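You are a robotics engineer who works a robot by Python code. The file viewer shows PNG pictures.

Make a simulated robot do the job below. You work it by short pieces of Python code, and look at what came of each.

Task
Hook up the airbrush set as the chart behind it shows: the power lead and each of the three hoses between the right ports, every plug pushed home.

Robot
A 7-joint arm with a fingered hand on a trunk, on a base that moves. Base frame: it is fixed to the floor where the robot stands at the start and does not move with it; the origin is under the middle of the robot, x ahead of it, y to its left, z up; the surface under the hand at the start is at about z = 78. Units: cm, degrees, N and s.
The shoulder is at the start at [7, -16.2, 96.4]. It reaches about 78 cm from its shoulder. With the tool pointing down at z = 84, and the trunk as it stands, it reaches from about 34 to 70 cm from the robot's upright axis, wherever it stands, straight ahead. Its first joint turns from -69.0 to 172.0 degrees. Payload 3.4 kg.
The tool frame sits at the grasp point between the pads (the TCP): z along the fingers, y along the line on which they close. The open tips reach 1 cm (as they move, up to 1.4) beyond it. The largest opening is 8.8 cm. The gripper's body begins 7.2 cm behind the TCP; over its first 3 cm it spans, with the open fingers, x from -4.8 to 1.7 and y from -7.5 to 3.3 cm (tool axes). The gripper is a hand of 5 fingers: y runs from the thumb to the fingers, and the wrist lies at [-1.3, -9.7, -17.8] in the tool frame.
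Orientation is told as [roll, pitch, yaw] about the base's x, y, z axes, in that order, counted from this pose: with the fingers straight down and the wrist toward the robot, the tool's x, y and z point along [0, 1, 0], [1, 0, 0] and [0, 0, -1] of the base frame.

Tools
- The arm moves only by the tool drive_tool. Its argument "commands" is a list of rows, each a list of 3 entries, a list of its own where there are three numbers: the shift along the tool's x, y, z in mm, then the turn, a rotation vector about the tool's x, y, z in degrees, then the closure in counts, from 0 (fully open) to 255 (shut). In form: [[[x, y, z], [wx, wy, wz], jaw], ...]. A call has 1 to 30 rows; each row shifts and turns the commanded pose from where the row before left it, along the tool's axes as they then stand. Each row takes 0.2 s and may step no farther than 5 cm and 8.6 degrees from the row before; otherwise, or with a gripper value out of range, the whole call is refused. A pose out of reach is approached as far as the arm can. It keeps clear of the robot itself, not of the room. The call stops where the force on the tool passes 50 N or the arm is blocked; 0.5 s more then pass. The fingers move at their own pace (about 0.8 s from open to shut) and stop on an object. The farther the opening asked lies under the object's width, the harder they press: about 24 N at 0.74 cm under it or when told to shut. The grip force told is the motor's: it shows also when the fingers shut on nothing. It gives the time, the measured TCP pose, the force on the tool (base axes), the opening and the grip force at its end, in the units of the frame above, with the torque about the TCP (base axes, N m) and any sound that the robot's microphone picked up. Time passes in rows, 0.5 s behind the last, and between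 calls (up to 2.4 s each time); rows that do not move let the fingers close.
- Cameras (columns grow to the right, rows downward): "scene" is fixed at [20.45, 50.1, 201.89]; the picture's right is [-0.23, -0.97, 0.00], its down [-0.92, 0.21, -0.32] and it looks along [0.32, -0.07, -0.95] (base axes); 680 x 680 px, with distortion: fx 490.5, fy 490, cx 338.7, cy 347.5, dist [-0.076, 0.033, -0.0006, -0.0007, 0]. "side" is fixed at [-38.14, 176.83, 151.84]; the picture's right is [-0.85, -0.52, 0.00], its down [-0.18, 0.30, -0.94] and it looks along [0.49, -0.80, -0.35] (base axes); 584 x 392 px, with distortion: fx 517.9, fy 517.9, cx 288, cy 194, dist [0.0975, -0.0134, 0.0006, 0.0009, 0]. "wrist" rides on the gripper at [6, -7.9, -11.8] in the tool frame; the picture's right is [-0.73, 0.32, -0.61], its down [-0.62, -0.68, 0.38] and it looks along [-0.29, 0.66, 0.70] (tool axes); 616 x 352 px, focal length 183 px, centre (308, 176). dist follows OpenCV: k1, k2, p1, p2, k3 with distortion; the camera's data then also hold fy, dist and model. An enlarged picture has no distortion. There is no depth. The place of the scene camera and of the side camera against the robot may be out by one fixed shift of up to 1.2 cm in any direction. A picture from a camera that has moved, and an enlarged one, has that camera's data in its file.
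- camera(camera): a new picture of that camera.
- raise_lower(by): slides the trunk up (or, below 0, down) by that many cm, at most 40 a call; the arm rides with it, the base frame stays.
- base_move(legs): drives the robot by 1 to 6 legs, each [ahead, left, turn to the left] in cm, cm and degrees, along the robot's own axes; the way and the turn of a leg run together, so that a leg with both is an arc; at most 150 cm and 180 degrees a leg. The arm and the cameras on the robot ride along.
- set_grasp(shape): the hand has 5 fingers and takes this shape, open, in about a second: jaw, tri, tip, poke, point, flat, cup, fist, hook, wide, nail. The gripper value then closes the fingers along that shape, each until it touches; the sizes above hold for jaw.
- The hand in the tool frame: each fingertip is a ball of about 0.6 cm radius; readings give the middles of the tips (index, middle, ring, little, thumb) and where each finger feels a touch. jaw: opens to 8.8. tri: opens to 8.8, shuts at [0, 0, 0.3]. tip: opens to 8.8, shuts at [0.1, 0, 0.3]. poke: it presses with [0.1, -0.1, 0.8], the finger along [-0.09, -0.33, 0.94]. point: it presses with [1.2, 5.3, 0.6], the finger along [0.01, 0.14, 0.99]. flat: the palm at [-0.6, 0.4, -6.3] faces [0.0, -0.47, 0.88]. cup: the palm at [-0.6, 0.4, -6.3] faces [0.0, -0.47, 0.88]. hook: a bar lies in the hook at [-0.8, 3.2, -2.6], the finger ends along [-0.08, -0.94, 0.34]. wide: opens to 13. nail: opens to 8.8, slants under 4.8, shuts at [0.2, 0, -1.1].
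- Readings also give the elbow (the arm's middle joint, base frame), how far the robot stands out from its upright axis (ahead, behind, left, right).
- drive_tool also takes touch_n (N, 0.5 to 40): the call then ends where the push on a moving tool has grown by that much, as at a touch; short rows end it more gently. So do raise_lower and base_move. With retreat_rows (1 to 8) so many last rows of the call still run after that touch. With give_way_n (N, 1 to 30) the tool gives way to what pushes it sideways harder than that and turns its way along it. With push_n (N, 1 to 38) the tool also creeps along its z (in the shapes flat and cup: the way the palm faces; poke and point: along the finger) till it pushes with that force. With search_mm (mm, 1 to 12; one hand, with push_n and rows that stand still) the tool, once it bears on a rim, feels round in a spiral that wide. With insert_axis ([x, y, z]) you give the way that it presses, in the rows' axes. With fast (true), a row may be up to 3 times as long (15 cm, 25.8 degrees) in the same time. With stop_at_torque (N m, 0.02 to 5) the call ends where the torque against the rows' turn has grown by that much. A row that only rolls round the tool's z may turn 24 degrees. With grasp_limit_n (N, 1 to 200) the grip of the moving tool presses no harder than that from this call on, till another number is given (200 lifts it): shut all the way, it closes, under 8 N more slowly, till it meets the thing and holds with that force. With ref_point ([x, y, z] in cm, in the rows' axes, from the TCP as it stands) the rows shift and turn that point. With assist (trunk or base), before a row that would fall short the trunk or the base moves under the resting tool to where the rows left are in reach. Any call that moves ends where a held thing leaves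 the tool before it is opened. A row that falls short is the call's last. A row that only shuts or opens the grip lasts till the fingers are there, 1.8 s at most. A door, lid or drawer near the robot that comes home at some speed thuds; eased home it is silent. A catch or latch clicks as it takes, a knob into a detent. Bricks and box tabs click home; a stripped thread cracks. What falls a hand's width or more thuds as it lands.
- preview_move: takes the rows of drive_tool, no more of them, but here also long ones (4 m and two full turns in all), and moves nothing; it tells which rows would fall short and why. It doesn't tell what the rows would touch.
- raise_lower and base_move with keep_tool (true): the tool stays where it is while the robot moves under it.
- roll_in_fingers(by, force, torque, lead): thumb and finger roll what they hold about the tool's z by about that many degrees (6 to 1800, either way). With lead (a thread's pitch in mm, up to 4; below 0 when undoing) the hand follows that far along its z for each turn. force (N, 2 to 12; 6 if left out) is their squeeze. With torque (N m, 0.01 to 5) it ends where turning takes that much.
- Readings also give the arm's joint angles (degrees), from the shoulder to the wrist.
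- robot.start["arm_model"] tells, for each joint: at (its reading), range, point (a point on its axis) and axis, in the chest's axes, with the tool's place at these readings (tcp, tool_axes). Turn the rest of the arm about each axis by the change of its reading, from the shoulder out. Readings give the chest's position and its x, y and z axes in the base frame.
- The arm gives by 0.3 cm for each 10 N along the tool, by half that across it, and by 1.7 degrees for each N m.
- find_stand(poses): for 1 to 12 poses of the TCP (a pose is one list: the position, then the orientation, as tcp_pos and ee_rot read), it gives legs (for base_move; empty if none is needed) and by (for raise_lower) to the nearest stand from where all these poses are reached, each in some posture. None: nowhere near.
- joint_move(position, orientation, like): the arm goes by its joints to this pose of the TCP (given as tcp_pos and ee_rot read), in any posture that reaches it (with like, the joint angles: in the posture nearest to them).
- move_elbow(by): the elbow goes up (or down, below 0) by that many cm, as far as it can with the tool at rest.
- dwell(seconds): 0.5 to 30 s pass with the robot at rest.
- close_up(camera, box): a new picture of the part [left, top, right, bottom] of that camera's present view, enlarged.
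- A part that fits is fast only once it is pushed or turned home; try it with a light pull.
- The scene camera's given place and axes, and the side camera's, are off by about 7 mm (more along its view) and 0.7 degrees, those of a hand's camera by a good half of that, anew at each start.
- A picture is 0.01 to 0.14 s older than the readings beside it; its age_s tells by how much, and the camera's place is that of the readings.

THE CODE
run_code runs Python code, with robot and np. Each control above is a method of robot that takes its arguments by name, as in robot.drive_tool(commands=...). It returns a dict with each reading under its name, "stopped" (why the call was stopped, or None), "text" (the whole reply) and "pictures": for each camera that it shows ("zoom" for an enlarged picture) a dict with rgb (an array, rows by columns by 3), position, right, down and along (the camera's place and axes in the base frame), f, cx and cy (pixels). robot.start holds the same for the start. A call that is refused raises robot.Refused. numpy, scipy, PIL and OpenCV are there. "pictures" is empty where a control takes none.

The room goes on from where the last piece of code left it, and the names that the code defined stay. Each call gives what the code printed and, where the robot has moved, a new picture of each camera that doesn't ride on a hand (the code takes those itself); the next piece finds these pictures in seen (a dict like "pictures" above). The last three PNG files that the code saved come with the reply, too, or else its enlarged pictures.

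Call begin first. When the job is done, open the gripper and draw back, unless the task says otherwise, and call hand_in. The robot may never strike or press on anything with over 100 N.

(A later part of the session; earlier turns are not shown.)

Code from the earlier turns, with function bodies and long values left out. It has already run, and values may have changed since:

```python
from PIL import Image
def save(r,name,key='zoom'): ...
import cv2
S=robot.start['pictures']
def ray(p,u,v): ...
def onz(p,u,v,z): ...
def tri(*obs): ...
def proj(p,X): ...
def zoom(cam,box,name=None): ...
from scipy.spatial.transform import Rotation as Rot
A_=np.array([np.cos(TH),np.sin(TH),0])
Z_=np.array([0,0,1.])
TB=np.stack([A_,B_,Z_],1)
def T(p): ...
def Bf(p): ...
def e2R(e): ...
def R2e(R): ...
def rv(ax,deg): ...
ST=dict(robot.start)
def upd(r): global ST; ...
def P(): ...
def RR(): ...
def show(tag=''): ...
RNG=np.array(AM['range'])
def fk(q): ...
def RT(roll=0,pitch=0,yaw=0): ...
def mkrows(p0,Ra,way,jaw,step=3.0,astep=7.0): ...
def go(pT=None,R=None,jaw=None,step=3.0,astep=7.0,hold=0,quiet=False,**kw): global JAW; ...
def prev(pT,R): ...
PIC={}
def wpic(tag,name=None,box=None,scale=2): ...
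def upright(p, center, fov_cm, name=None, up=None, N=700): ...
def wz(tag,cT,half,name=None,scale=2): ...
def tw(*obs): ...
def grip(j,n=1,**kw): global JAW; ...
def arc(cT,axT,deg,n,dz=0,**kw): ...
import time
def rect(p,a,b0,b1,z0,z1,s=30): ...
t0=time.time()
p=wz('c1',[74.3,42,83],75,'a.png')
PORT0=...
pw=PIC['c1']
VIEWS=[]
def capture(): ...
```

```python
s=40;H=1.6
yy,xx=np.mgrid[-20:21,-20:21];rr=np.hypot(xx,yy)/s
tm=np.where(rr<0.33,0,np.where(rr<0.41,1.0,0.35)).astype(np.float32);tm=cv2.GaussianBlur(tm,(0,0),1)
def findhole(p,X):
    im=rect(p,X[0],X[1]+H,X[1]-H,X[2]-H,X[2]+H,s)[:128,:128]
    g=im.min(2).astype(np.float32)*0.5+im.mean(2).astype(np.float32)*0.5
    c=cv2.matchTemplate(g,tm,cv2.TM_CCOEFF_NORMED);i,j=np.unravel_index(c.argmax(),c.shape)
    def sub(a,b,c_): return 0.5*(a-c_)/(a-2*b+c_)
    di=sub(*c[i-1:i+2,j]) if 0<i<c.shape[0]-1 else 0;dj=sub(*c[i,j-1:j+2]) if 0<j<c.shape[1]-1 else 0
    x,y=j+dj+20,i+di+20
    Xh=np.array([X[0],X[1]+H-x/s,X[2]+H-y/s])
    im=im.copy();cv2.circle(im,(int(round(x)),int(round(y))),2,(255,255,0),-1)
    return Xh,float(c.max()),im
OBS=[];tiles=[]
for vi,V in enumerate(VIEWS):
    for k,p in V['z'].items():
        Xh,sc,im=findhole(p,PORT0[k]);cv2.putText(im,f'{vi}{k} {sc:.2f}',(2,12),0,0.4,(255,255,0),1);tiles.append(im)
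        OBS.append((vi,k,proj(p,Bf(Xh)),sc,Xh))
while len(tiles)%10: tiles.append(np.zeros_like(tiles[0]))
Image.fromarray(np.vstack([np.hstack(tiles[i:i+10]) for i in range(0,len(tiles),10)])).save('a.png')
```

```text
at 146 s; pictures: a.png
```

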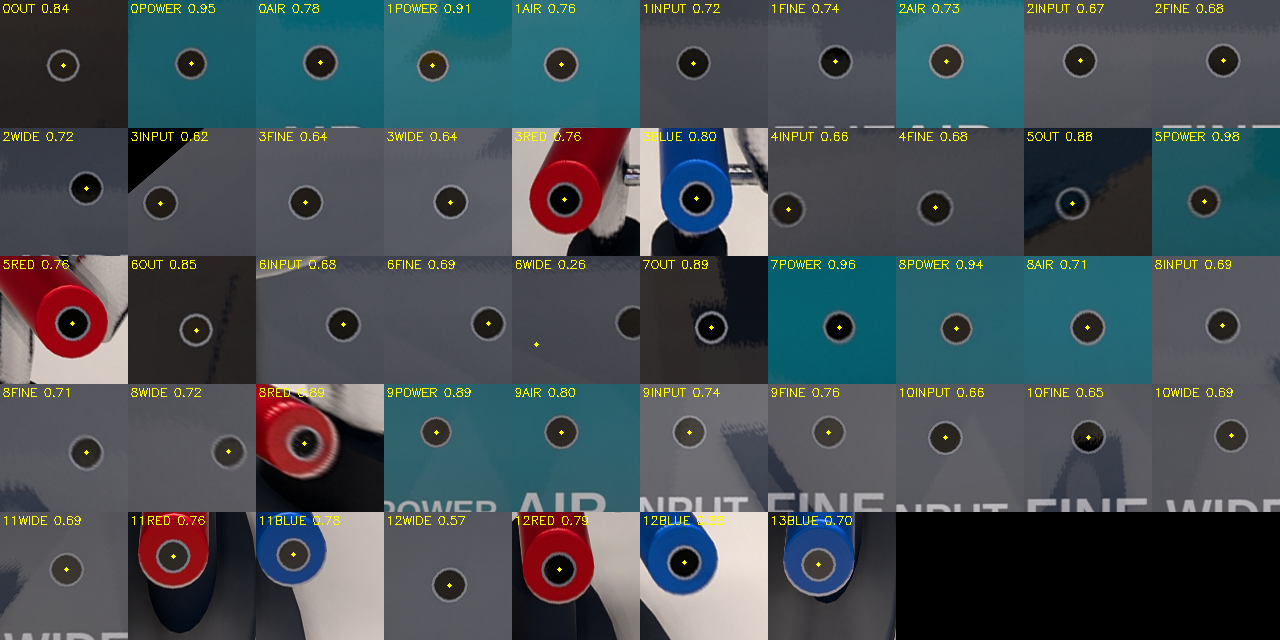

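```python
from scipy.optimize import least_squares
OB=[o for o in OBS if o[3]>0.5];KEYS=list(PORT0)
for V in VIEWS:
    f=V['full'];print(V['R'].T@(np.array(f['position'])-V['tcp']),V['R'].T@np.array(f['along']),end=' | ')
print()
def camfix(p,c,dv=None):
    C=np.stack([p['right'],p['down'],p['along']],1);o=np.array(p['position'],float)
    U,_,Vt=np.linalg.svd(C);C=U@Vt
    o=o+C@c[:3];C=C@Rot.from_rotvec(c[3:6],degrees=True).as_matrix()
    if dv is not None:
        o=o+dv[:3];C=Rot.from_rotvec(dv[3:],degrees=True).as_matrix()@C
    q=dict(p);q.update(position=o,right=C[:,0],down=C[:,1],along=C[:,2])
    if len(c)>6: q['f']=p['f']*(1+c[6])
    return q
nV=len(VIEWS)
def resid(x,full=True):
    c=x[:7];Xs=x[7:31].reshape(8,3);dv=x[31:].reshape(nV,6);r=[]
    for vi,k,uv,sc,_ in OB:
        p=camfix(VIEWS[vi]['z'][k],c,dv[vi]);r+=list((proj(p,Bf(Xs[KEYS.index(k)]))-uv)/1.0)
    if not full: return np.array(r)
    return np.concatenate([r,(dv[:,:3]/0.06).ravel(),(dv[:,3:]/0.15).ravel(),c[:3]/0.4,c[3:6]/0.4,[c[6]/0.003]])
x0=np.concatenate([np.zeros(7),np.array(list(PORT0.values())).ravel(),np.zeros(6*nV)])
sol=least_squares(resid,x0,loss='soft_l1');x=sol.x
cov=np.linalg.inv(sol.jac.T@sol.jac);sd=np.sqrt(np.diag(cov))
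WC=x[:7].copy();print('cam',WC,sd[:7]);PORT={k:x[7+3*i:10+3*i].copy() for i,k in enumerate(KEYS)}
for i,k in enumerate(KEYS): print(k,PORT[k],sd[7+3*i:10+3*i])
print('rms px',resid(x,False).std());print(x[31:].reshape(nV,6))
```

```text
[  5.94  -7.83 -11.8 ] [-0.29  0.66  0.69] | [  6.05  -7.72 -11.57] [-0.29  0.66  0.69] | [  5.87  -7.76 -11.79] [-0.29  0.66  0.7 ] | [  5.92  -7.75 -11.76] [-0.29  0.66  0.7 ] | [  5.93  -7.88 -11.73] [-0.29  0.66  0.7 ] | [  5.69  -7.94 -11.72] [-0.29  0.66  0.7 ] | [  5.94  -7.78 -11.92] [-0.29  0.66  0.7 ] | [  6.    -7.73 -11.72] [-0.29  0.66  0.7 ] | [  6.05  -7.71 -11.85] [-0.29  0.66  0.69] | [  6.16  -7.91 -11.78] [-0.29  0.65  0.7 ] | [  6.08  -7.91 -11.91] [-0.29  0.66  0.7 ] | [  6.11  -7.81 -11.67] [-0.29  0.66  0.7 ] | [  5.9   -7.69 -12.  ] [-0.29  0.66  0.7 ] | [  6.25  -7.78 -11.81] [-0.29  0.66  0.7 ] | 
cam [ 0.58 -0.14 -0.22  0.04  0.12  0.28 -0.  ] [0.12 0.07 0.14 0.13 0.13 0.11 0.  ]
OUT [73.91 51.73 82.71] [0.1  0.08 0.18]
POWER [73.94 43.41 82.68] [0.07 0.07 0.17]
AIR [73.9  37.02 82.72] [0.06 0.07 0.16]
INPUT [73.91 29.24 82.69] [0.06 0.07 0.15]
FINE [73.91 24.74 82.68] [0.06 0.07 0.15]
WIDE [73.92 20.23 82.67] [0.06 0.07 0.16]
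RED [73.93 11.23 85.65] [0.06 0.07 0.16]
BLUE [73.97  2.2  85.62] [0.08 0.08 0.17]
rms px 0.2719220391750909
[[ 0.02  0.01 -0.01  0.01 -0.02  0.  ]
 [-0.04 -0.1   0.04 -0.02 -0.   -0.06]
 [-0.01  0.09 -0.03 -0.03  0.06  0.08]
 [ 0.   -0.02  0.02 -0.01 -0.04  0.04]
 [ 0.03 -0.02 -0.01 -0.06 -0.06 -0.22]
 [ 0.01  0.07  0.01  0.15 -0.02  0.17]
 [-0.   -0.01 -0.03 -0.04  0.07 -0.02]
 [ 0.   -0.    0.03 -0.03 -0.07  0.01]
 [-0.03  0.07  0.01  0.07  0.03 -0.02]
 [-0.01 -0.06  0.01 -0.17  0.   -0.  ]
 [ 0.02  0.   -0.05  0.01 -0.   -0.03]
 [ 0.01 -0.05  0.11 -0.06 -0.05  0.06]
 [-0.    0.   -0.13  0.07  0.1  -0.48]
 [-0.    0.04  0.    0.07  0.    0.02]]
at 146 s; pictures: none, as the robot has not moved
```

```python
def chest():
    C=np.array(ST['chest axes']).T;U,_,Vt=np.linalg.svd(C);return np.array(ST['chest position']),U@Vt
def ik(pc,Rc,q0,w=0.002):
    q0=np.array(q0,float)
    def f(q):
        p,R,pts,_=fk(q)
        return np.concatenate([p-pc,Rot.from_matrix(R@Rc.T).as_rotvec(degrees=True)*0.3,(q-q0)*w])
    lo,hi=RNG[:,0]+1,RNG[:,1]-1
    s=least_squares(f,np.clip(q0,lo+.1,hi-.1),bounds=(lo,hi));return s.x,float(np.linalg.norm(s.fun[:6]))
def ikT(pT,R,q0,base=None):
    if base is None: c,C=chest()
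    else: c=Bf([base[0],base[1],base[3]]);C=rv(Z_,19+base[2])
    q,e=ik(C.T@(Bf(pT)-c),C.T@R,q0);pts=fk(q)[2]
    return q,e,T(c+C@pts[3])
go([58,10,100],RT(0,0,-30))
upd(robot.raise_lower(by=14))
go([60,10,108],RT(0,-25,0))
q=np.array(ST['joint angles']);qf=q.copy();qf[4]-=180;qf[5]*=-1;qf[6]-=180;print(q,qf)
```

```text
T [58.09 10.07 99.99] rot [  0.    0.3 -11.1] F(T) [0.86 0.34 0.3 ] tq [-0.02  0.01 -0.03] w 1.8 ff 0.0 stop None
   q [129.4, 65.6, -129.9, 108.5, 67.8, -70.0, 75.3] elb [ 26.77   0.92 120.79] base [ 7.08 44.32] -0.2 chest z 112.77
 T [ 60.01  10.02 108.02] rot [ -0.4 -25.1  19.7] F(T) [ 0.66 -0.54  0.6 ] tq [0.02 0.06 0.02] w 1.8 ff 0.1 stop None
   q [109.2, 81.8, -125.1, 114.4, 23.6, -31.9, 73.9] elb [ 20.9   -2.25 127.1 ] base [ 7.08 44.32] -0.2 chest z 126.7
[ 109.2   81.8 -125.1  114.4   23.6  -31.9   73.9] [ 109.2   81.8 -125.1  114.4 -156.4   31.9 -106.1]
at 153 s; pictures: scene, side
```

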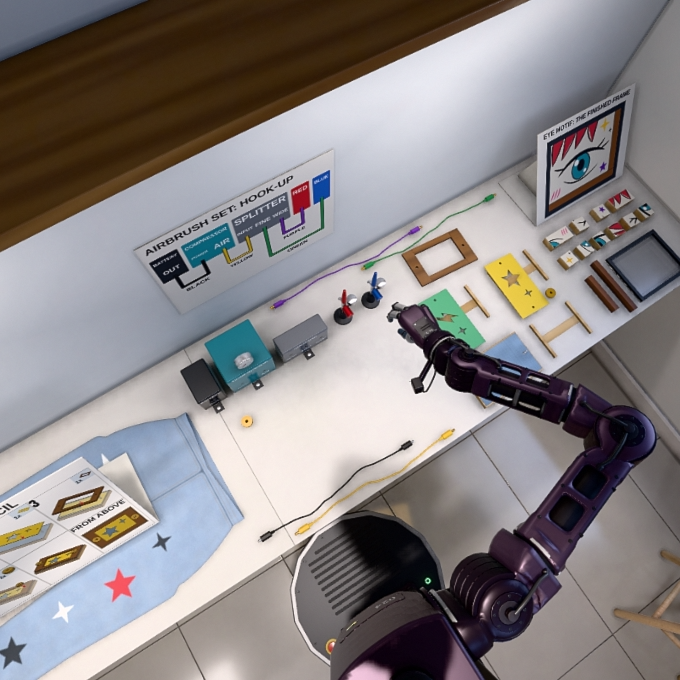

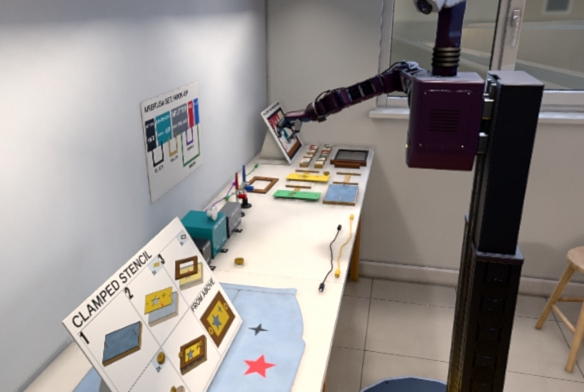

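```python
qF=[105,35,-120,90,-95,60,-100]
for nm,pT,R,base in [('pickL',[39.7,57.5,79.2],RT(0,0,10),(-10,66,0,112)),('pickL',[39.7,57.5,79.2],RT(0,0,10),(-10,60,0,105)),('OUT',[72,51.7,82.7],RT(0,20,-90),(9,68,0,110)),('OUT',[72,51.7,82.7],RT(0,0,-90),(9,68,0,110)),('OUT',[72,51.7,82.7],RT(0,30,-90),(9,68,0,105)),
   ('pick2',[48,25,79.2],RT(0,0,140),(5,25,0,112)),('pick2',[48,25,79.2],RT(0,0,140),(5,35,0,120)),('pick2',[48,25,79.2],RT(0,0,180),(8,35,0,125)),('mid',[58,35,85],RT(0,30,200),(8,45,0,115)),('POW',[72,43.4,82.7],RT(0,20,-90),(9,60,0,110))]:
    q0=np.array(qF,float);yaw=(R2e(R)[2]-19)%360;yaw=yaw+360 if yaw<50 else yaw;q0[6]=-120+(360-yaw)
    print(nm,*ikT(pT,R,q0,base))
go([62,10,112],RT(0,-15,15))
q=np.array(ST['joint angles']);qf=q.copy();qf[4]-=180;qf[5]*=-1;qf[6]-=180;print(q,qf)
try:
    upd(robot.joint_move(position=P().tolist(),orientation=list(ST['ee_rot']),like=qf.tolist()));show()
except robot.Refused as e: print(e)
```

```text
pickL [  82.63   39.93 -112.25  111.52 -146.62   57.72  -94.67] 0.0022198477258041586 [ 21.95  32.15 107.76]
pickL [  93.51   30.76 -111.29  114.05 -134.8    65.06  -91.04] 0.0018985655277075934 [ 24.83  30.45 105.75]
OUT [  91.38   13.82 -118.92   41.36  -82.58   80.    -62.65] 0.00434777325965161 [ 46.54  47.01 109.43]
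OUT [  94.37    0.08 -146.     37.48  -72.79   80.    -57.06] 0.4494602219922077 [ 46.9   53.52 110.06]
OUT [  97.26   19.22 -117.96   45.11  -73.15   80.    -67.15] 0.004395094364145473 [ 45.84  44.18 107.54]
pick2 [  78.71   21.57 -102.74   77.84  -57.78   70.12   85.18] 0.0013286854060638282 [ 40.97   0.19 105.63]
pick2 [  70.32   30.19 -104.96   70.33  -59.39   70.4    67.9 ] 0.0018696809596845734 [ 38.12   5.79 109.92]
pick2 [  68.52   18.04 -115.02   62.9   -67.31   79.63   39.45] 0.0020676681522328105 [ 42.56  11.84 112.89]
mid [  96.12   27.76 -119.45   91.86  -79.8    68.65   39.4 ] 0.0003860742327860131 [ 43.39  16.78 116.72]
POW [  91.33   14.22 -118.69   41.47  -82.86   80.    -62.87] 0.00429850208259041 [ 46.5   38.8  109.41]
 T [ 62.21   9.83 111.92] rot [  0.4 -15.3  33.5] F(T) [ 0.09 -0.35 -0.5 ] tq [0.   0.01 0.01] w 1.8 ff 0.0 stop None
   q [118.1, 75.9, -124.2, 99.4, 85.8, -30.5, 12.4] elb [ 23.52  -1.44 130.01] base [ 7.08 44.32] -0.2 chest z 126.75
[ 118.1   75.9 -124.2   99.4   85.8  -30.5   12.4] [ 118.1   75.9 -124.2   99.4  -94.2   30.5 -167.6]
 T [ 62.15   9.8  111.81] rot [  0.6 -15.3  33.5] F(T) [ 0.16 -0.16  0.4 ] tq [-0.03 -0.03  0.  ] w 1.8 ff 0.1 stop None
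   q [112.8, 76.3, -117.8, 98.8, -94.6, 31.9, -168.2] elb [ 23.63  -1.42 129.3 ] base [ 7.08 44.32] -0.2 chest z 126.74
at 158 s; pictures: scene, side
```

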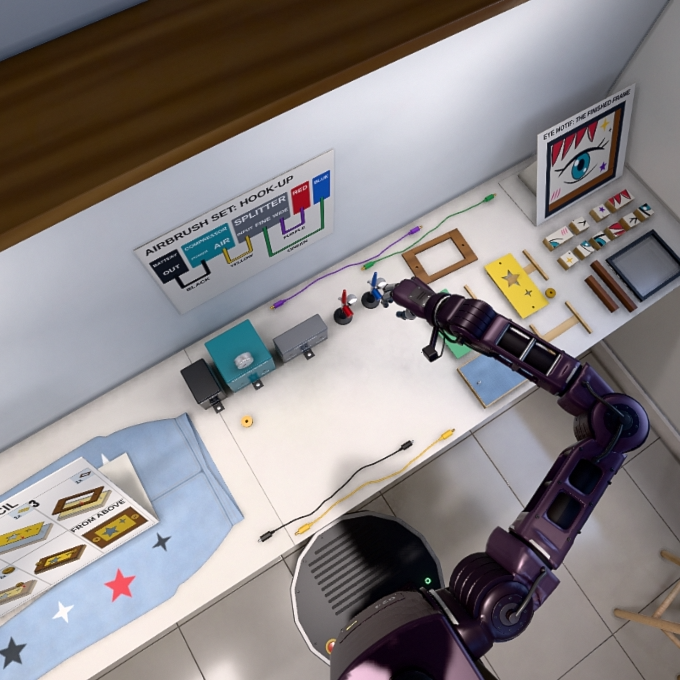

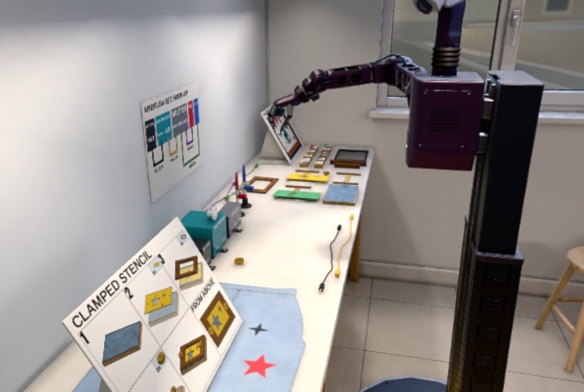

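```python
def basepose():
    b=ST['robot x, y, heading'];t=T([b[0],b[1],0]);return np.array([t[0],t[1],b[2]-19])
def base_to(a,b,h=0,**kw):
    cur=basepose();d=np.array([a-cur[0],b-cur[1]]);c,s_=np.cos(np.radians(cur[2])),np.sin(np.radians(cur[2]))
    legs=[]
    loc=[c*d[0]+s_*d[1],-s_*d[0]+c*d[1]]
    if np.hypot(*loc)>0.5: legs.append([float(loc[0]),float(loc[1]),0])
    if abs(h-cur[2])>1.5: legs.append([0,0,float(h-cur[2])])
    if legs: upd(robot.base_move(legs=legs,**kw))
    show('base')
def trunk_to(z,**kw):
    upd(robot.raise_lower(by=float(z-ST['chest position'][2]),**kw));show('trunk')
go([57,36,106],RT(0,0,0))
base_to(-10,64)
trunk_to(111)
zs=zoom('scene',[245,505,325,560],'a.png')
```

```text
T [ 57.    36.16 106.03] rot [ 0.2  0.  19. ] F(T) [ 0.1  0.6 -0.1] tq [-0.03 -0.01  0.01] w 1.8 ff 0.1 stop None
   q [103.8, 38.2, -113.0, 119.5, -126.7, 69.0, -87.9] elb [ 39.27  11.34 131.67] base [ 7.08 44.32] -0.2 chest z 126.55
base T [ 39.74  55.09 105.92] rot [-0.1  0.  18.9] F(T) [ 0.69 -0.13  0.7 ] tq [0.   0.01 0.  ] w 1.8 ff 0.0 stop None
   q [103.8, 38.0, -113.1, 119.5, -126.6, 69.3, -88.0] elb [ 21.84  30.38 131.64] base [-10.05  63.91] -0.8 chest z 126.63
trunk T [39.65 55.4  90.43] rot [-0.2 -0.1 18.9] F(T) [-0.86 -0.66  0.  ] tq [-0.02  0.02 -0.01] w 1.8 ff 0.0 stop None
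   q [104.0, 37.8, -113.2, 119.5, -126.5, 69.3, -87.8] elb [ 22.22  30.52 115.98] base [-10.06  63.92] -0.8 chest z 111.0
at 165 s; pictures: scene, side, a.png
```

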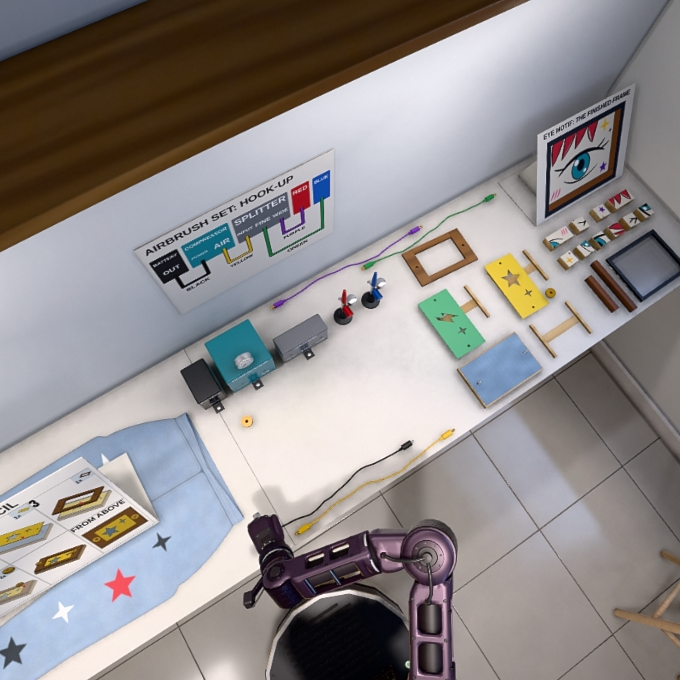

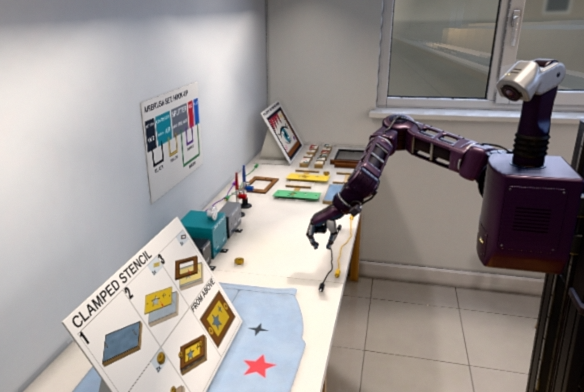

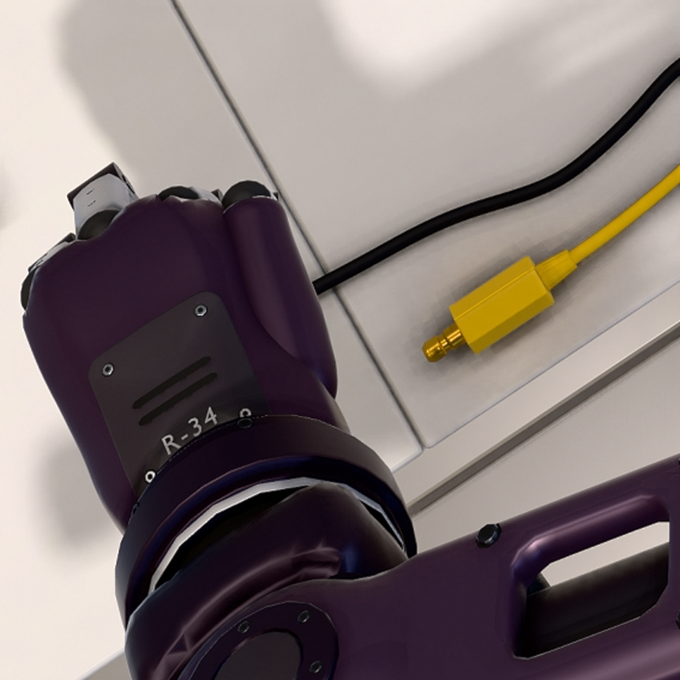

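```python
go([46,52,81.5],RT(0,0,5))
r=go([46,52,78.0],RT(0,0,5),step=0.15,touch_n=2.5)
print(r['text'])
ZT=[T(P()+RR()@np.array(t))[2] for t in ST['fingertips']];print(ZT)
go([46,52,83],RT(0,0,5))
go([40.5,54,84],RT(0,0,10),jaw=150)
def wcam(box=None):
    if box is None: p=robot.camera(camera='wrist')['pictures']['wrist']
    else: p=robot.close_up(camera='wrist',box=[int(x) for x in box])['pictures']['zoom']
    p=camfix(p,WC);p['tcp']=P();p['R']=RR();return p
def wat(XT,half=36):
    f=wcam();u,v=proj(f,Bf(XT));hw=int(half*616/352)
    l=int(np.clip(u-hw,0,616-2*hw));t=int(np.clip(v-half,0,352-2*half))
    return wcam([l,t,l+2*hw,t+2*half])
def top(p,c,z,half=4,s=80,grid=True):
    # view on the horizontal plane z: up=+a, left=+b
    n=int(2*half*s);g=(np.arange(n)+0.5)/s
    bb,aa=np.meshgrid(c[1]+half-g,c[0]+half-g)
    X=np.stack([aa,bb,np.full_like(aa,z)],-1).reshape(-1,3)@TB.T
    uv=proj(p,X).reshape(n,n,2).astype(np.float32)-0.5
    im=cv2.remap(p['rgb'],uv[...,0],uv[...,1],cv2.INTER_CUBIC)
    if grid:
        st=1 if half<7 else 5
        for a in range(int(np.ceil((c[0]-half)/st))*st,int(c[0]+half)+1,st):
            y=int((c[0]+half-a)*s);cv2.putText(im,str(a),(2,y+4),0,0.45,(255,0,0),1)
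            for b in range(int(np.ceil((c[1]-half)/st))*st,int(c[1]+half)+1,st):
                x=int((c[1]+half-b)*s);cv2.drawMarker(im,(x,y),(255,0,0),0,5,1)
        for b in range(int(np.ceil((c[1]-half)/st))*st,int(c[1]+half)+1,st):
            cv2.putText(im,str(b),(int((c[1]+half-b)*s)-8,n-4),0,0.45,(255,0,0),1)
    return im
def sv(name,*ims): Image.fromarray(np.hstack(ims)).save(name)
p=wat([39.7,57.5,79]);sv('a.png',cv2.resize(p['rgb'],None,fx=2,fy=2,interpolation=cv2.INTER_CUBIC));sv('b.png',top(p,[40,57],79.0))
```

```text
T [45.9  51.8  81.54] rot [ 0.1  0.1 23.9] F(T) [-0.74 -0.91  0.6 ] tq [-0.02 -0.    0.03] w 1.8 ff 0.1 stop None
   q [92.4, 37.6, -117.0, 99.6, -133.4, 50.1, -100.4] elb [ 22.48  30.85 110.97] base [-10.06  63.92] -0.8 chest z 111.0
 T [45.92 52.19 78.93] rot [ 0.1  0.1 23.9] F(T) [0.89 0.75 0.2 ] tq [-0.01  0.   -0.02] w 1.82 ff 0.1 stop stopped in row 18: the force on the tool changed by as much as was asked; the commanded pose now lies on the row's line, as far along as the tool got
   q [88.8, 36.4, -117.0, 97.1, -136.8, 48.8, -98.7] elb [ 22.92  31.03 109.12] base [-10.06  63.92] -0.8 chest z 110.99
clock: 170.3
tcp_pos: [26.43, 64.3, 78.93]
ee_rot: [0.1, 0.1, 23.9]
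contact_force: [0.6, 1.0, 0.2]
wrist_torque: [-0.01, 0.0, -0.02]
grip_width: 1.82
finger_force: 0.1
shape: tri
fingertips: [[0.69, 1.55, 0.43], [-0.71, 1.48, 0.29], [-2.14, -0.61, -4.63], [-3.07, -0.69, -5.21], [0.06, -1.57, 0.25]]
joint angles: [88.8, 36.4, -117.0, 97.1, -136.8, 48.8, -98.7]
elbow: [11.57, 36.8, 109.12]
joints allow a turn about the tool's z of: [100.0, -30.0]
trunk travel left (down, up): [-59.6, 34.4]
robot x, y, heading: [-30.32, 57.16, 18.2]
stands out: [61.1, 26.1, 26.1, 40.0]
chest position: [-30.28, 56.98, 110.99]
chest axes: [[0.9483, 0.3174, -0.0011], [-0.3174, 0.9483, 0.0015], [0.0015, -0.0011, 1.0]]
stopped in row 18: the force on the tool changed by as much as was asked; the commanded pose now lies on the row's line, as far along as the tool got
[np.float64(78.49850032562469), np.float64(78.63617861615569), np.float64(83.5573155495167), np.float64(84.13583025609866), np.float64(78.6828456466197)]
 T [46.13 51.77 83.15] rot [ 0.1  0.1 23.9] F(T) [-0.26 -0.76  0.6 ] tq [0.02 0.02 0.01] w 1.79 ff 0.1 stop None
   q [93.9, 38.0, -116.1, 100.1, -131.1, 51.1, -102.1] elb [ 22.82  30.47 111.19] base [-10.06  63.92] -0.8 chest z 110.99
 T [40.44 54.03 84.01] rot [-0.1 -0.4 29.2] F(T) [-0.09  0.03  0.  ] tq [ 0.01  0.02 -0.01] w 3.56 ff 0.1 stop None
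   q [94.6, 41.4, -115.6, 115.3, -137.2, 57.1, -97.0] elb [ 21.4   28.71 111.77] base [-10.06  63.92] -0.8 chest z 111.0
at 172 s; pictures: scene, side, a.png, b.png
```

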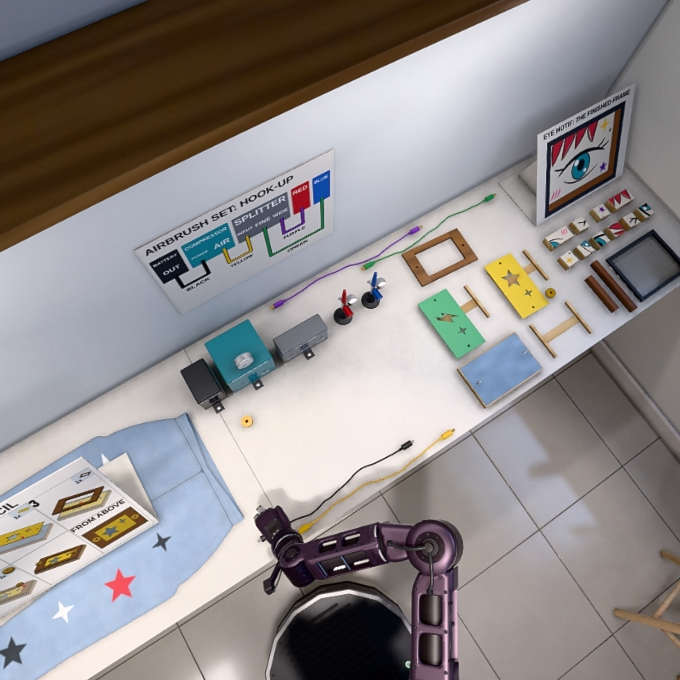

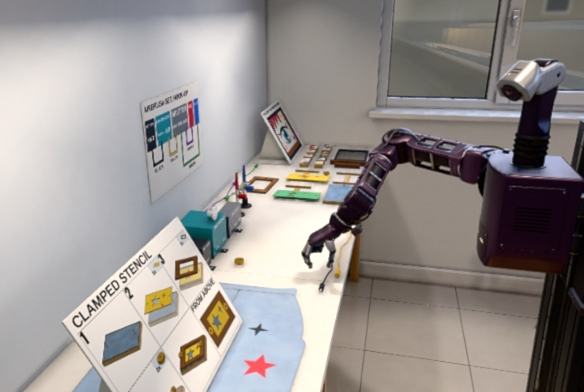

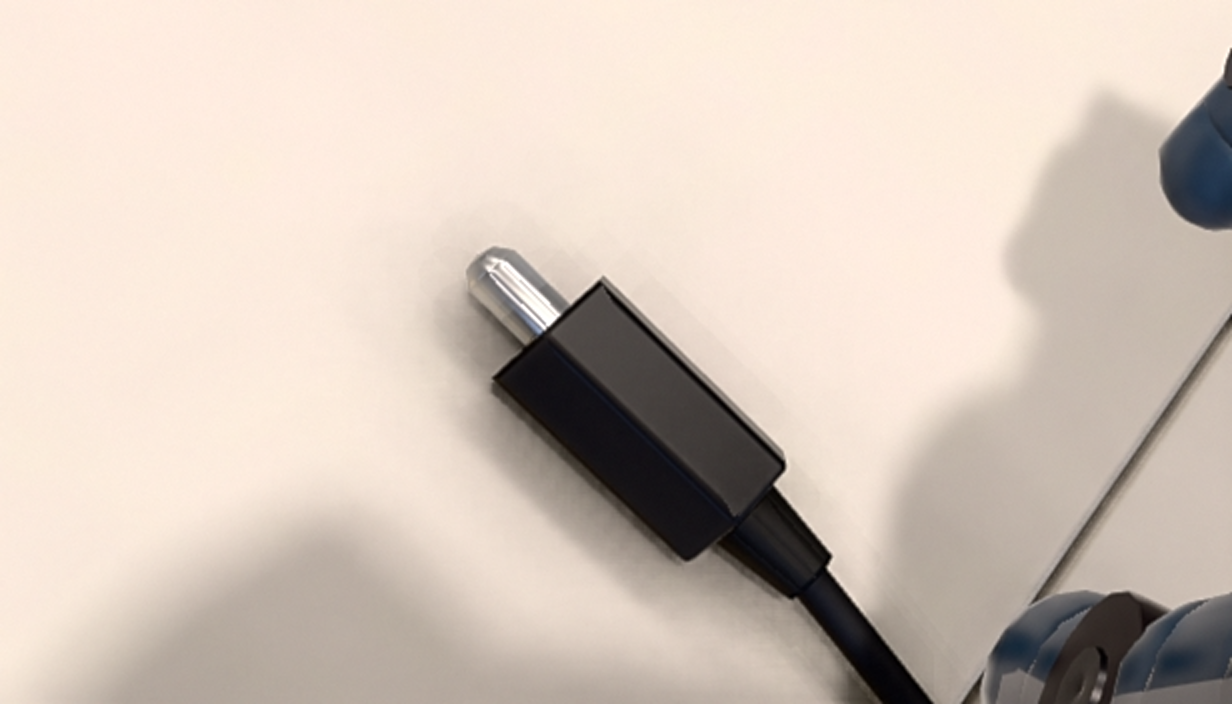

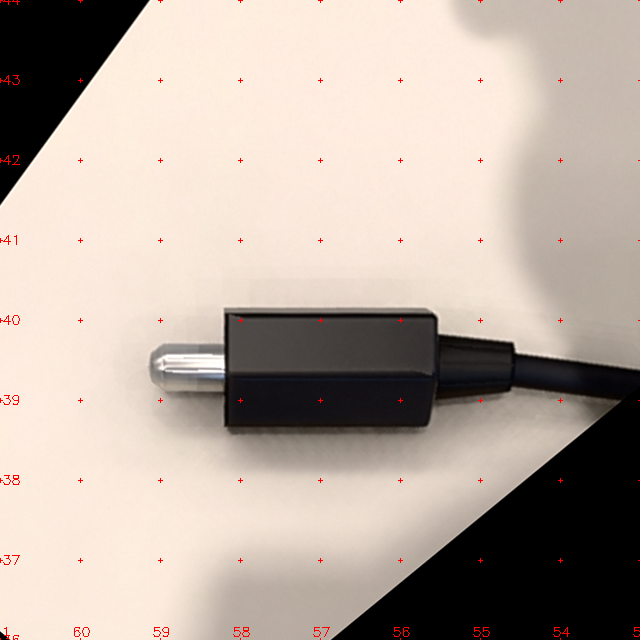

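```python
def toolcam(p):
    q=dict(p);C=np.stack([p['right'],p['down'],p['along']],1)
    return q
go([46,52,82],RT(0,0,5),jaw=200)
go([46,52,79.4],RT(0,0,5),step=0.5)
r=upd(robot.drive_tool(commands=[[[0,0,0],[0,0,0],200]]*15,push_n=4));show();print([l for l in r['text'].split('\n') if l.startswith(('touch','mean','fingertips'))])
for l in r['text'].split('\n'):
    if l.startswith('touch'): print(r['touch'])
go([46,52,84],RT(0,0,5))
ims=[]
for j in (200,150):
    grip(j);tips=np.mean([upd(robot.dwell(seconds=0.5))['fingertips'] for _ in range(1)],0)
    p=wcam([262,165,368,225] if j==200 else [252,160,392,240+30]);im=cv2.resize(p['rgb'],None,fx=2,fy=2,interpolation=cv2.INTER_CUBIC)
    for t in (tips[0],tips[1],tips[4]):
        X=P()+RR()@t;uv=proj(p,X)*2;rad=0.6/np.linalg.norm(X-p['position'])*p['f']*2
        cv2.circle(im,(int(uv[0]),int(uv[1])),int(rad),(255,255,0),1)
    ims.append(im)
sv('a.png',ims[0]);sv('b.png',ims[1])
```

```text
T [46.   52.09 81.76] rot [ 0.   0.4 24. ] F(T) [ 0.03  0.09 -0.1 ] tq [0.02 0.03 0.  ] w 1.68 ff 0.0 stop None
   q [91.0, 37.3, -115.8, 98.9, -133.6, 50.6, -101.2] elb [ 22.8   30.76 111.07] base [-10.06  63.92] -0.8 chest z 111.54
 T [46.   51.89 79.55] rot [-0.1  0.4 24. ] F(T) [-0.35 -0.41 -0.3 ] tq [-0.03  0.02  0.04] w 1.87 ff 0.0 stop None
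   q [87.8, 36.7, -116.0, 96.8, -137.0, 49.0, -99.9] elb [ 22.76  30.83 109.31] base [-10.06  63.92] -0.8 chest z 111.54
 T [46.11 51.98 78.92] rot [ 0.   0.3 24. ] F(T) [-0.1  -0.92  3.1 ] tq [0.02 0.07 0.02] w 1.77 ff 0.0 stop None
   q [87.0, 36.5, -115.9, 96.1, -137.6, 48.5, -99.7] elb [ 22.9   31.09 109.38] base [-10.06  63.92] -0.8 chest z 111.8
['mean force: [0.25, -0.33, 3.16]', 'fingertips: [[0.83, 1.5, 0.35], [-0.68, 1.54, 0.28], [-2.01, -0.62, -4.65], [-3.08, -0.65, -5.23], [0.04, -1.53, 0.33]]', 'touch: [-, -, -, -, [0.27, -1.84, 0.95]]']
[None, None, None, None, [0.27, -1.84, 0.95]]
 T [45.75 51.74 84.  ] rot [-0.3 -0.2 24.1] F(T) [-0.63  0.32 -0.4 ] tq [ 0.03  0.01 -0.03] w 1.93 ff 0.0 stop None
   q [93.2, 38.8, -114.6, 101.4, -132.0, 52.6, -102.5] elb [ 22.33  29.99 111.85] base [-10.07  63.92] -0.8 chest z 111.8
 T [45.8  51.75 83.98] rot [-0.3 -0.2 24.1] F(T) [-0.01 -0.63  0.1 ] tq [ 0.02  0.02 -0.01] w 1.93 ff 0.1 stop None
   q [93.2, 38.8, -114.6, 101.3, -131.9, 52.5, -102.6] elb [ 22.33  29.99 111.85] base [-10.06  63.92] -0.8 chest z 111.56
   mean force: [0.13, 0.2, -0.39]
   fingertips: [[0.83, 1.5, 0.35], [-0.68, 1.54, 0.28], [-2.01, -0.62, -4.65], [-3.08, -0.65, -5.23], [0.16, -1.56, 0.3]]
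 T [45.8  51.76 83.96] rot [-0.3 -0.1 24.1] F(T) [-0.06  0.44 -0.6 ] tq [ 0.01 -0.   -0.01] w 3.52 ff 0.1 stop None
   q [93.2, 38.8, -114.7, 101.3, -132.0, 52.5, -102.6] elb [ 22.33  29.99 111.85] base [-10.06  63.92] -0.8 chest z 111.56
   mean force: [-0.01, -0.08, -0.14]
   fingertips: [[0.93, 2.36, 0.29], [-0.69, 2.4, 0.26], [-2.01, -0.62, -4.65], [-3.08, -0.65, -5.23], [-0.04, -2.61, 0.25]]
at 181 s; pictures: scene, side, a.png, b.png
```

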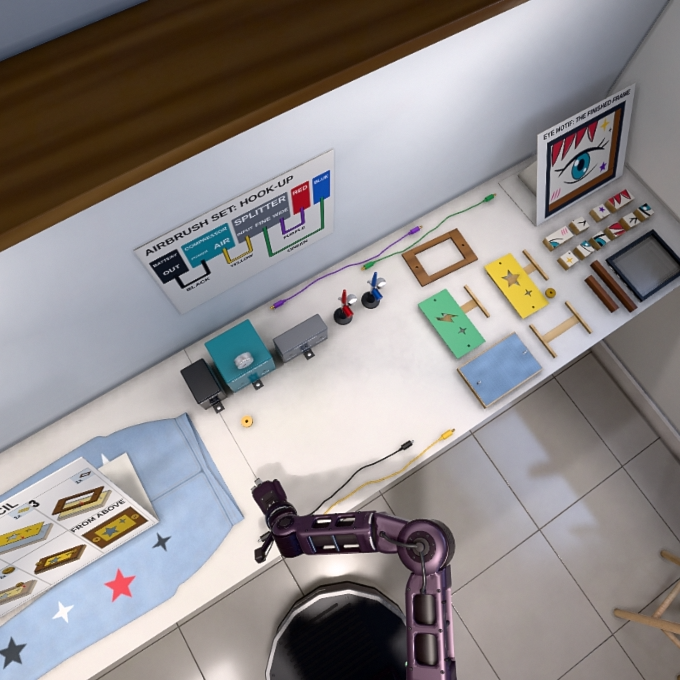

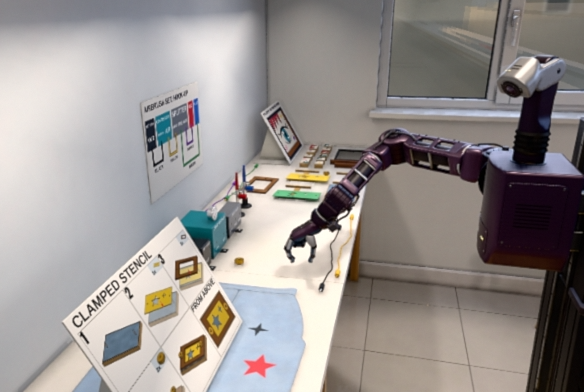

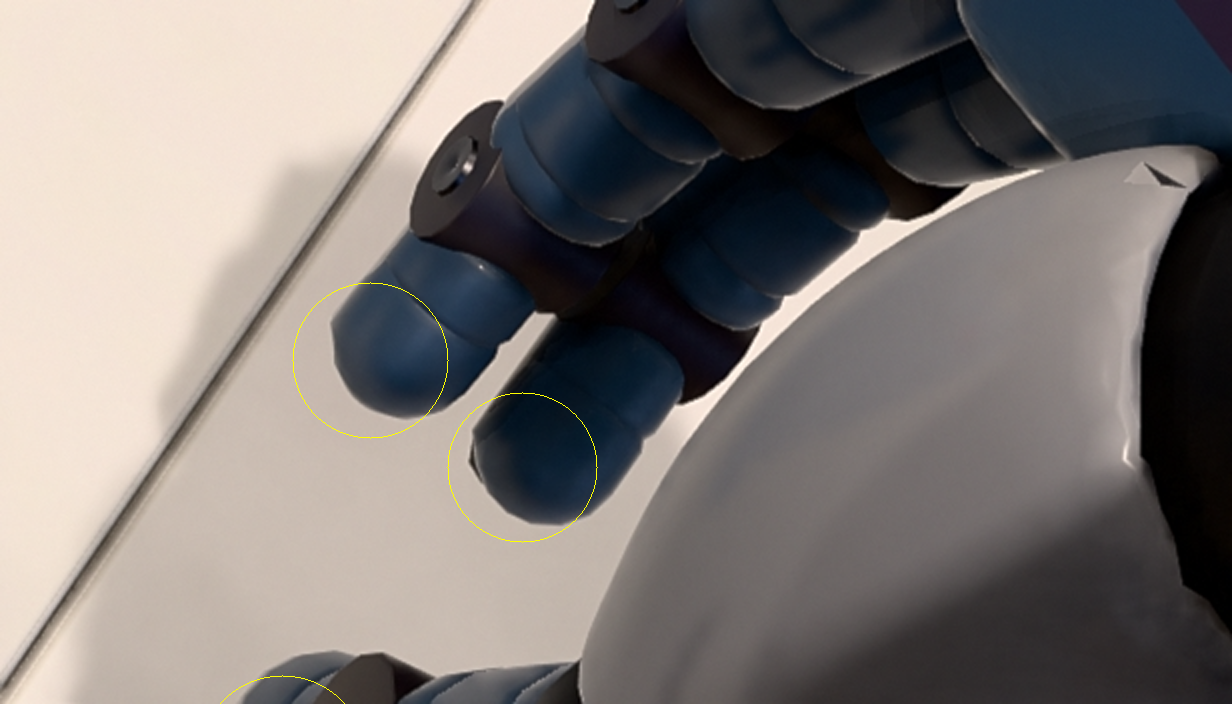

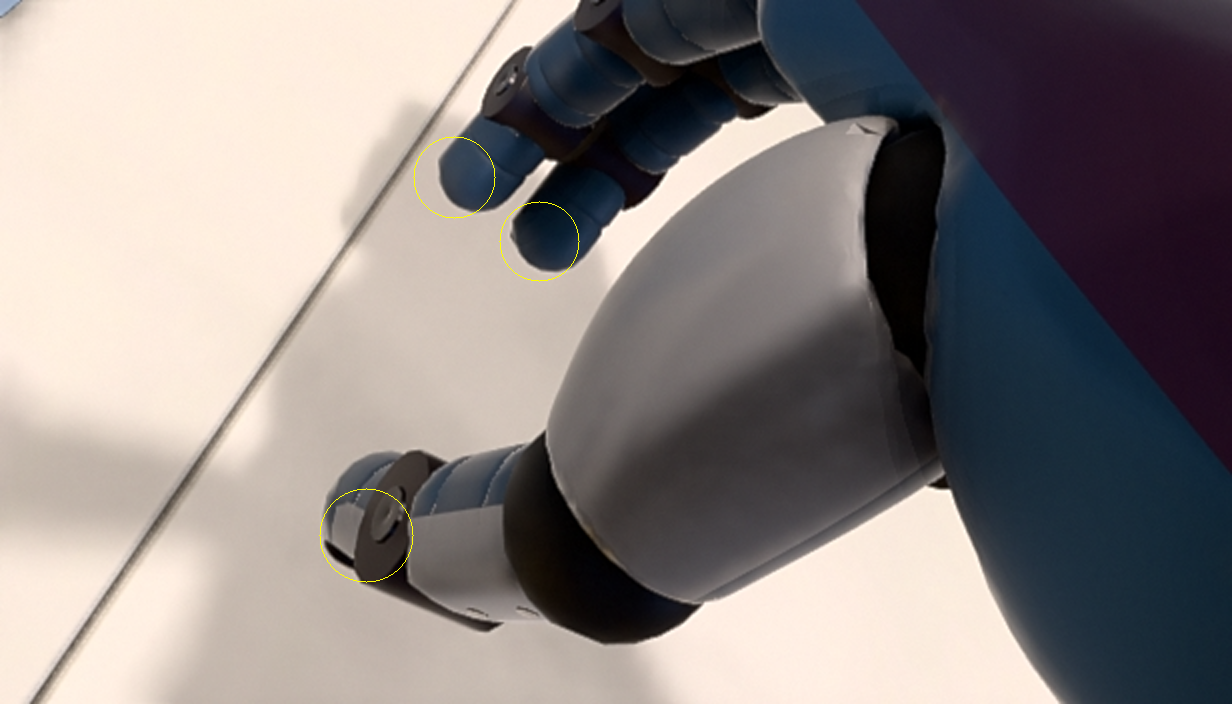

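```python
f0=robot.camera(camera='wrist')['pictures']['wrist']
Ct=np.array([[-0.73,0.32,-0.61],[-0.62,-0.68,0.38],[-0.29,0.66,0.70]]).T
Cs=[V['R'].T@np.stack([V['full']['right'],V['full']['down'],V['full']['along']],1) for V in VIEWS]
CT=Rot.from_matrix(Cs).mean().as_matrix();OT=np.mean([V['R'].T@(np.array(V['full']['position'])-V['tcp']) for V in VIEWS],0);print(CT,OT)
def rawz(box):
    p=robot.close_up(camera='wrist',box=box)['pictures']['zoom'];return dict(f=p['f'],cx=p['cx'],cy=p['cy'],position=OT,right=CT[:,0],down=CT[:,1],along=CT[:,2])
za=rawz([262,165,368,225]);zb=rawz([252,160,392,270])
FO=[(za,[0.76,1.52,0.31],(410/2,342/2)),(za,[-0.69,1.52,0.28],(555/2,448/2)),(zb,[0.8,2.38,0.29],(480/2,170/2)),(zb,[-0.69,2.4,0.27],(553/2,231/2)),(zb,[0,-2.55,0.25],(368/2,497/2))]
def resid2(x):
    r=list(resid(x))
    for p,X,uv in FO:
        q=camfix(p,x[:7]);r+=list((proj(q,X)-uv)/p['f']*16/0.09)
    return np.array(r)
sol=least_squares(resid2,x,loss='soft_l1');x2=sol.x
cov=np.linalg.inv(sol.jac.T@sol.jac);sd=np.sqrt(np.diag(cov))
print('cam',x2[:7],sd[:7]);print(resid2(x2)[-10:])
for i,k in enumerate(KEYS): print(k,x2[7+3*i:10+3*i],sd[7+3*i:10+3*i])
print('rms px',resid(x2,False).std(),x2[31:].reshape(nV,6).std(0))
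WC=x2[:7].copy();PORT={k:x2[7+3*i:10+3*i].copy() for i,k in enumerate(KEYS)}
ims=[top(camfix(VIEWS[i]['full'],WC,x2[31:].reshape(nV,6)[i]),[69,51],78.0,half=6,s=36) for i in (0,5,7)]
sv('a.png',*ims)
```

```text
[[-0.73 -0.62 -0.29]
 [ 0.32 -0.68  0.66]
 [-0.61  0.38  0.7 ]] [  5.99  -7.8  -11.79]
cam [ 0.43 -0.05 -0.08  0.07  0.09  0.29 -0.  ] [0.06 0.05 0.1  0.13 0.13 0.11 0.  ]
[-0.51  0.24 -0.85  0.47 -0.8   0.44 -0.24  0.27  1.95  3.17]
OUT [73.88 51.77 82.54] [0.1  0.07 0.12]
POWER [73.92 43.46 82.49] [0.07 0.06 0.1 ]
AIR [73.89 37.07 82.53] [0.06 0.06 0.1 ]
INPUT [73.9  29.3  82.51] [0.05 0.06 0.09]
FINE [73.9 24.8 82.5] [0.05 0.06 0.09]
WIDE [73.91 20.3  82.48] [0.05 0.06 0.09]
RED [73.93 11.3  85.46] [0.06 0.05 0.1 ]
BLUE [73.95  2.28 85.44] [0.08 0.06 0.11]
rms px 0.2860236164166652 [0.02 0.06 0.05 0.08 0.05 0.15]
at 181 s; pictures: a.png
```

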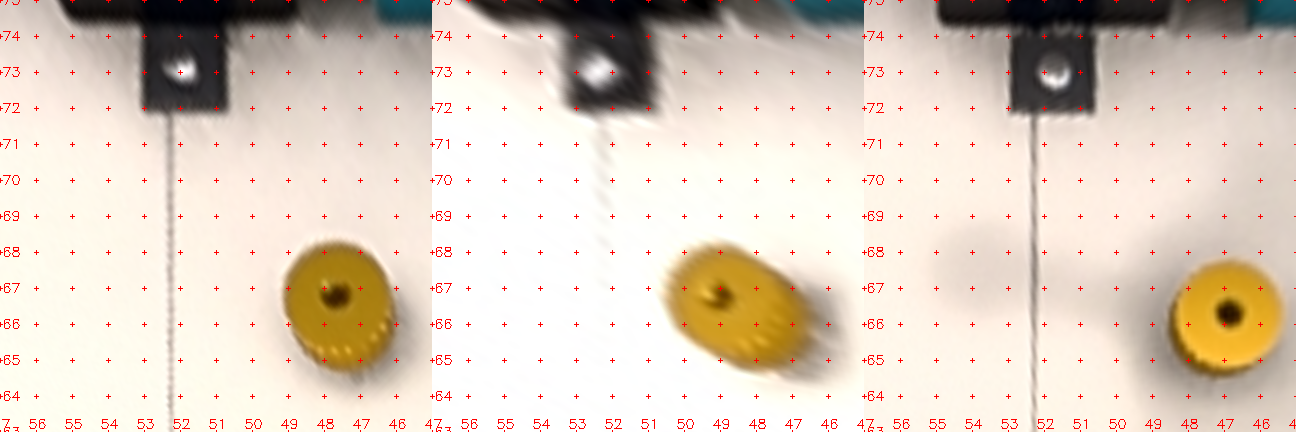

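```python
go([50,56,88],RT(0,0,0),jaw=215)
d=Bf([50,56,88])-np.array(S['side']['position']);dT=T(d);yw=np.degrees(np.arctan2(dT[1],dT[0]));print(yw)
print(prev([50,56,88],RT(0,-10,yw)))
go([50,56,88],RT(0,-10,yw))
u,v=proj(S['side'],P()+[0,0,6])
p=zoom('side',[int(u-48),int(v-32),int(u+48),int(v+32)])
def planeview(p,o,ex,ey,x0,x1,y0,y1,s=40,grid=1):
    xx,yy=np.meshgrid(np.arange(x0,x1,1/s),np.arange(y0,y1,1/s))
    X=o+xx[...,None]*ex+yy[...,None]*ey
    uv=proj(p,X.reshape(-1,3)).reshape(xx.shape+(2,)).astype(np.float32)-0.5
    im=cv2.remap(p['rgb'],uv[...,0],uv[...,1],cv2.INTER_CUBIC)
    if grid:
        for a in range(int(np.ceil(x0)),int(np.ceil(x1)),grid):
            cv2.putText(im,str(a),(int((a-x0)*s)-5,12),0,0.4,(255,0,0),1)
            for b in range(int(np.ceil(y0)),int(np.ceil(y1)),grid): cv2.drawMarker(im,(int((a-x0)*s),int((b-y0)*s)),(255,0,0),0,5,1)
        for b in range(int(np.ceil(y0)),int(np.ceil(y1)),grid): cv2.putText(im,str(b),(2,int((b-y0)*s)+4),0,0.4,(255,0,0),1)
    return im
R=RR();sv('a.png',planeview(p,P(),R[:,0],R[:,2],-7,9,-16,3,45));print(ST['fingertips'])
```

```text
T [50.01 56.1  88.02] rot [ 0.3  0.  19. ] F(T) [-0.5   1.02  0.1 ] tq [-0.02  0.02 -0.02] w 1.34 ff 0.1 stop None
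   q [96.0, 28.4, -110.8, 89.8, -122.3, 57.3, -104.0] elb [ 25.21  35.29 113.56] base [-10.06  63.92] -0.8 chest z 111.56
-77.02046355402895
would fall short: row 10 (row 10: joint 3, 6 at its end (1 is at the shoulder); short by 0.2 cm and 5.0 degrees; no clear posture reaches the last pose from here; it does with the base 10.0 cm ahead and 0.0 to the left; it does with the tool turned by [13.0, 8.0, 0.0] degrees about the base axes; with assist the robot looks for a place from which the rows are in reach)
fingertips at the last pose, as now bent (base frame): [[30.3, 68.6, 87.8], [29.2, 67.8, 87.8], [26.6, 69.3, 92.3], [25.7, 69.0, 92.9], [28.5, 70.3, 87.4]]
 T [50.   55.89 87.89] rot [  0.7  -8.7 -54.5] F(T) [-0.56  0.51 -0.6 ] tq [ 0.03 -0.01  0.03] w 1.27 ff 0.1 stop None
   q [104.8, -9.0, -146.7, 58.2, -79.2, 80.6, -48.5] elb [ 26.63  53.79 117.17] base [-10.06  63.92] -0.8 chest z 111.75
[[0.82, 1.31, 0.31], [-0.7, 1.23, 0.29], [-2.07, -0.57, -4.54], [-3.03, -0.73, -5.18], [-0.03, -1.3, 0.28]]
at 185 s; pictures: scene, side, a.png
```

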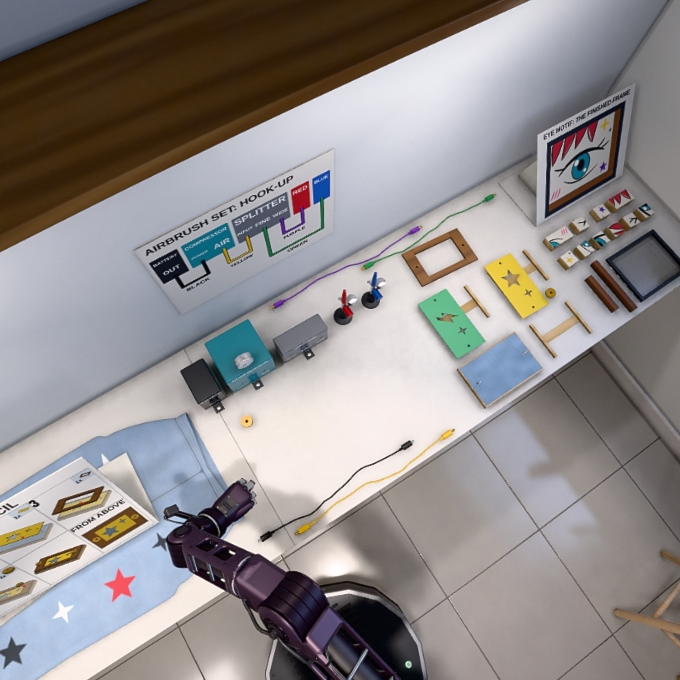

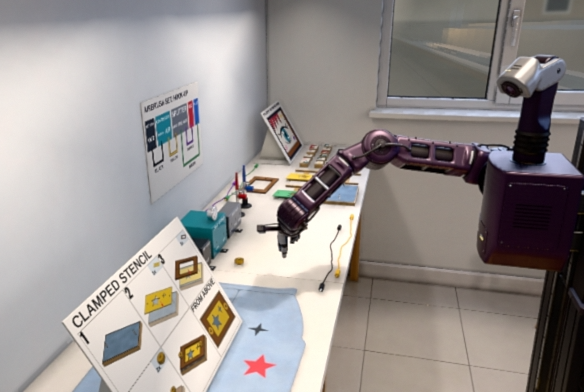

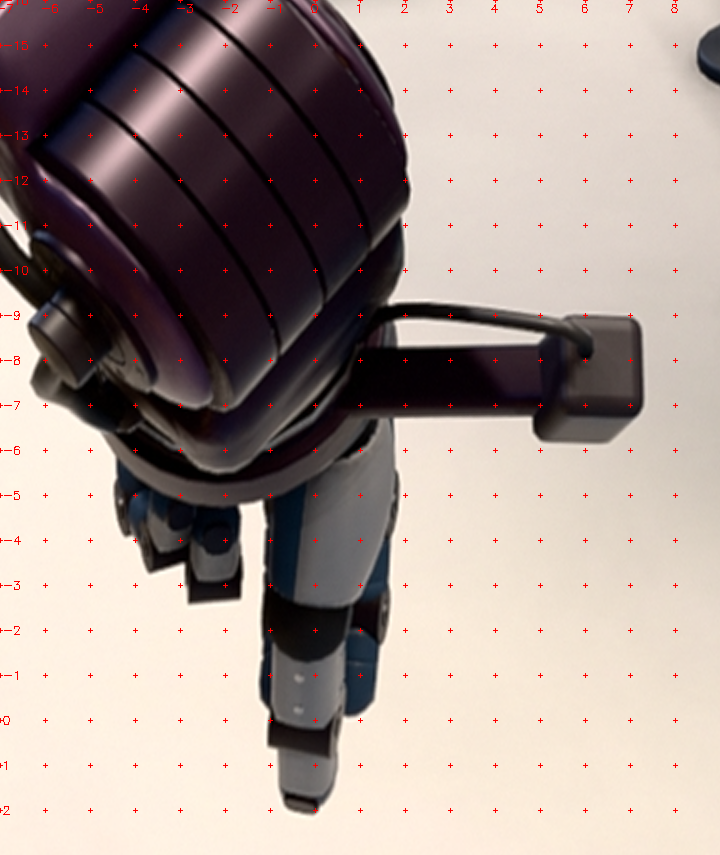

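```python
_go=go
def go(pT=None,R=None,jaw=None,check=True,**kw):
    if check:
        tx=prev(T(P()) if pT is None else pT,RR() if R is None else R)
        if not tx.startswith('every'): raise RuntimeError(tx)
    return _go(pT,R,jaw,**kw)
go([46,54,86],RT(0,0,-30))
go([39.8,53.5,83],RT(8,0,0),jaw=170)
p=wat([39.5,57,78.6]);sv('b.png',top(p,[39.5,57],78.63,half=3.5,s=100))
```

```text
T [45.83 53.99 85.96] rot [ -0.3  -0.1 -10.8] F(T) [-0.47  0.16 -0.4 ] tq [-0.01 -0.03  0.  ] w 1.27 ff 0.0 stop None
   q [108.9, 18.6, -133.1, 97.6, -115.0, 64.4, -61.8] elb [ 25.89  39.47 119.07] base [-10.06  63.92] -0.8 chest z 111.05
 T [39.74 53.48 82.92] rot [ 8.1  0.  18.9] F(T) [ 0.32 -0.    0.1 ] tq [-0.01  0.   -0.02] w 2.76 ff 0.0 stop None
   q [99.0, 41.9, -123.9, 116.7, -140.7, 52.6, -78.6] elb [ 20.64  28.5  112.93] base [-10.06  63.92] -0.8 chest z 110.69
at 188 s; pictures: scene, side, b.png
```

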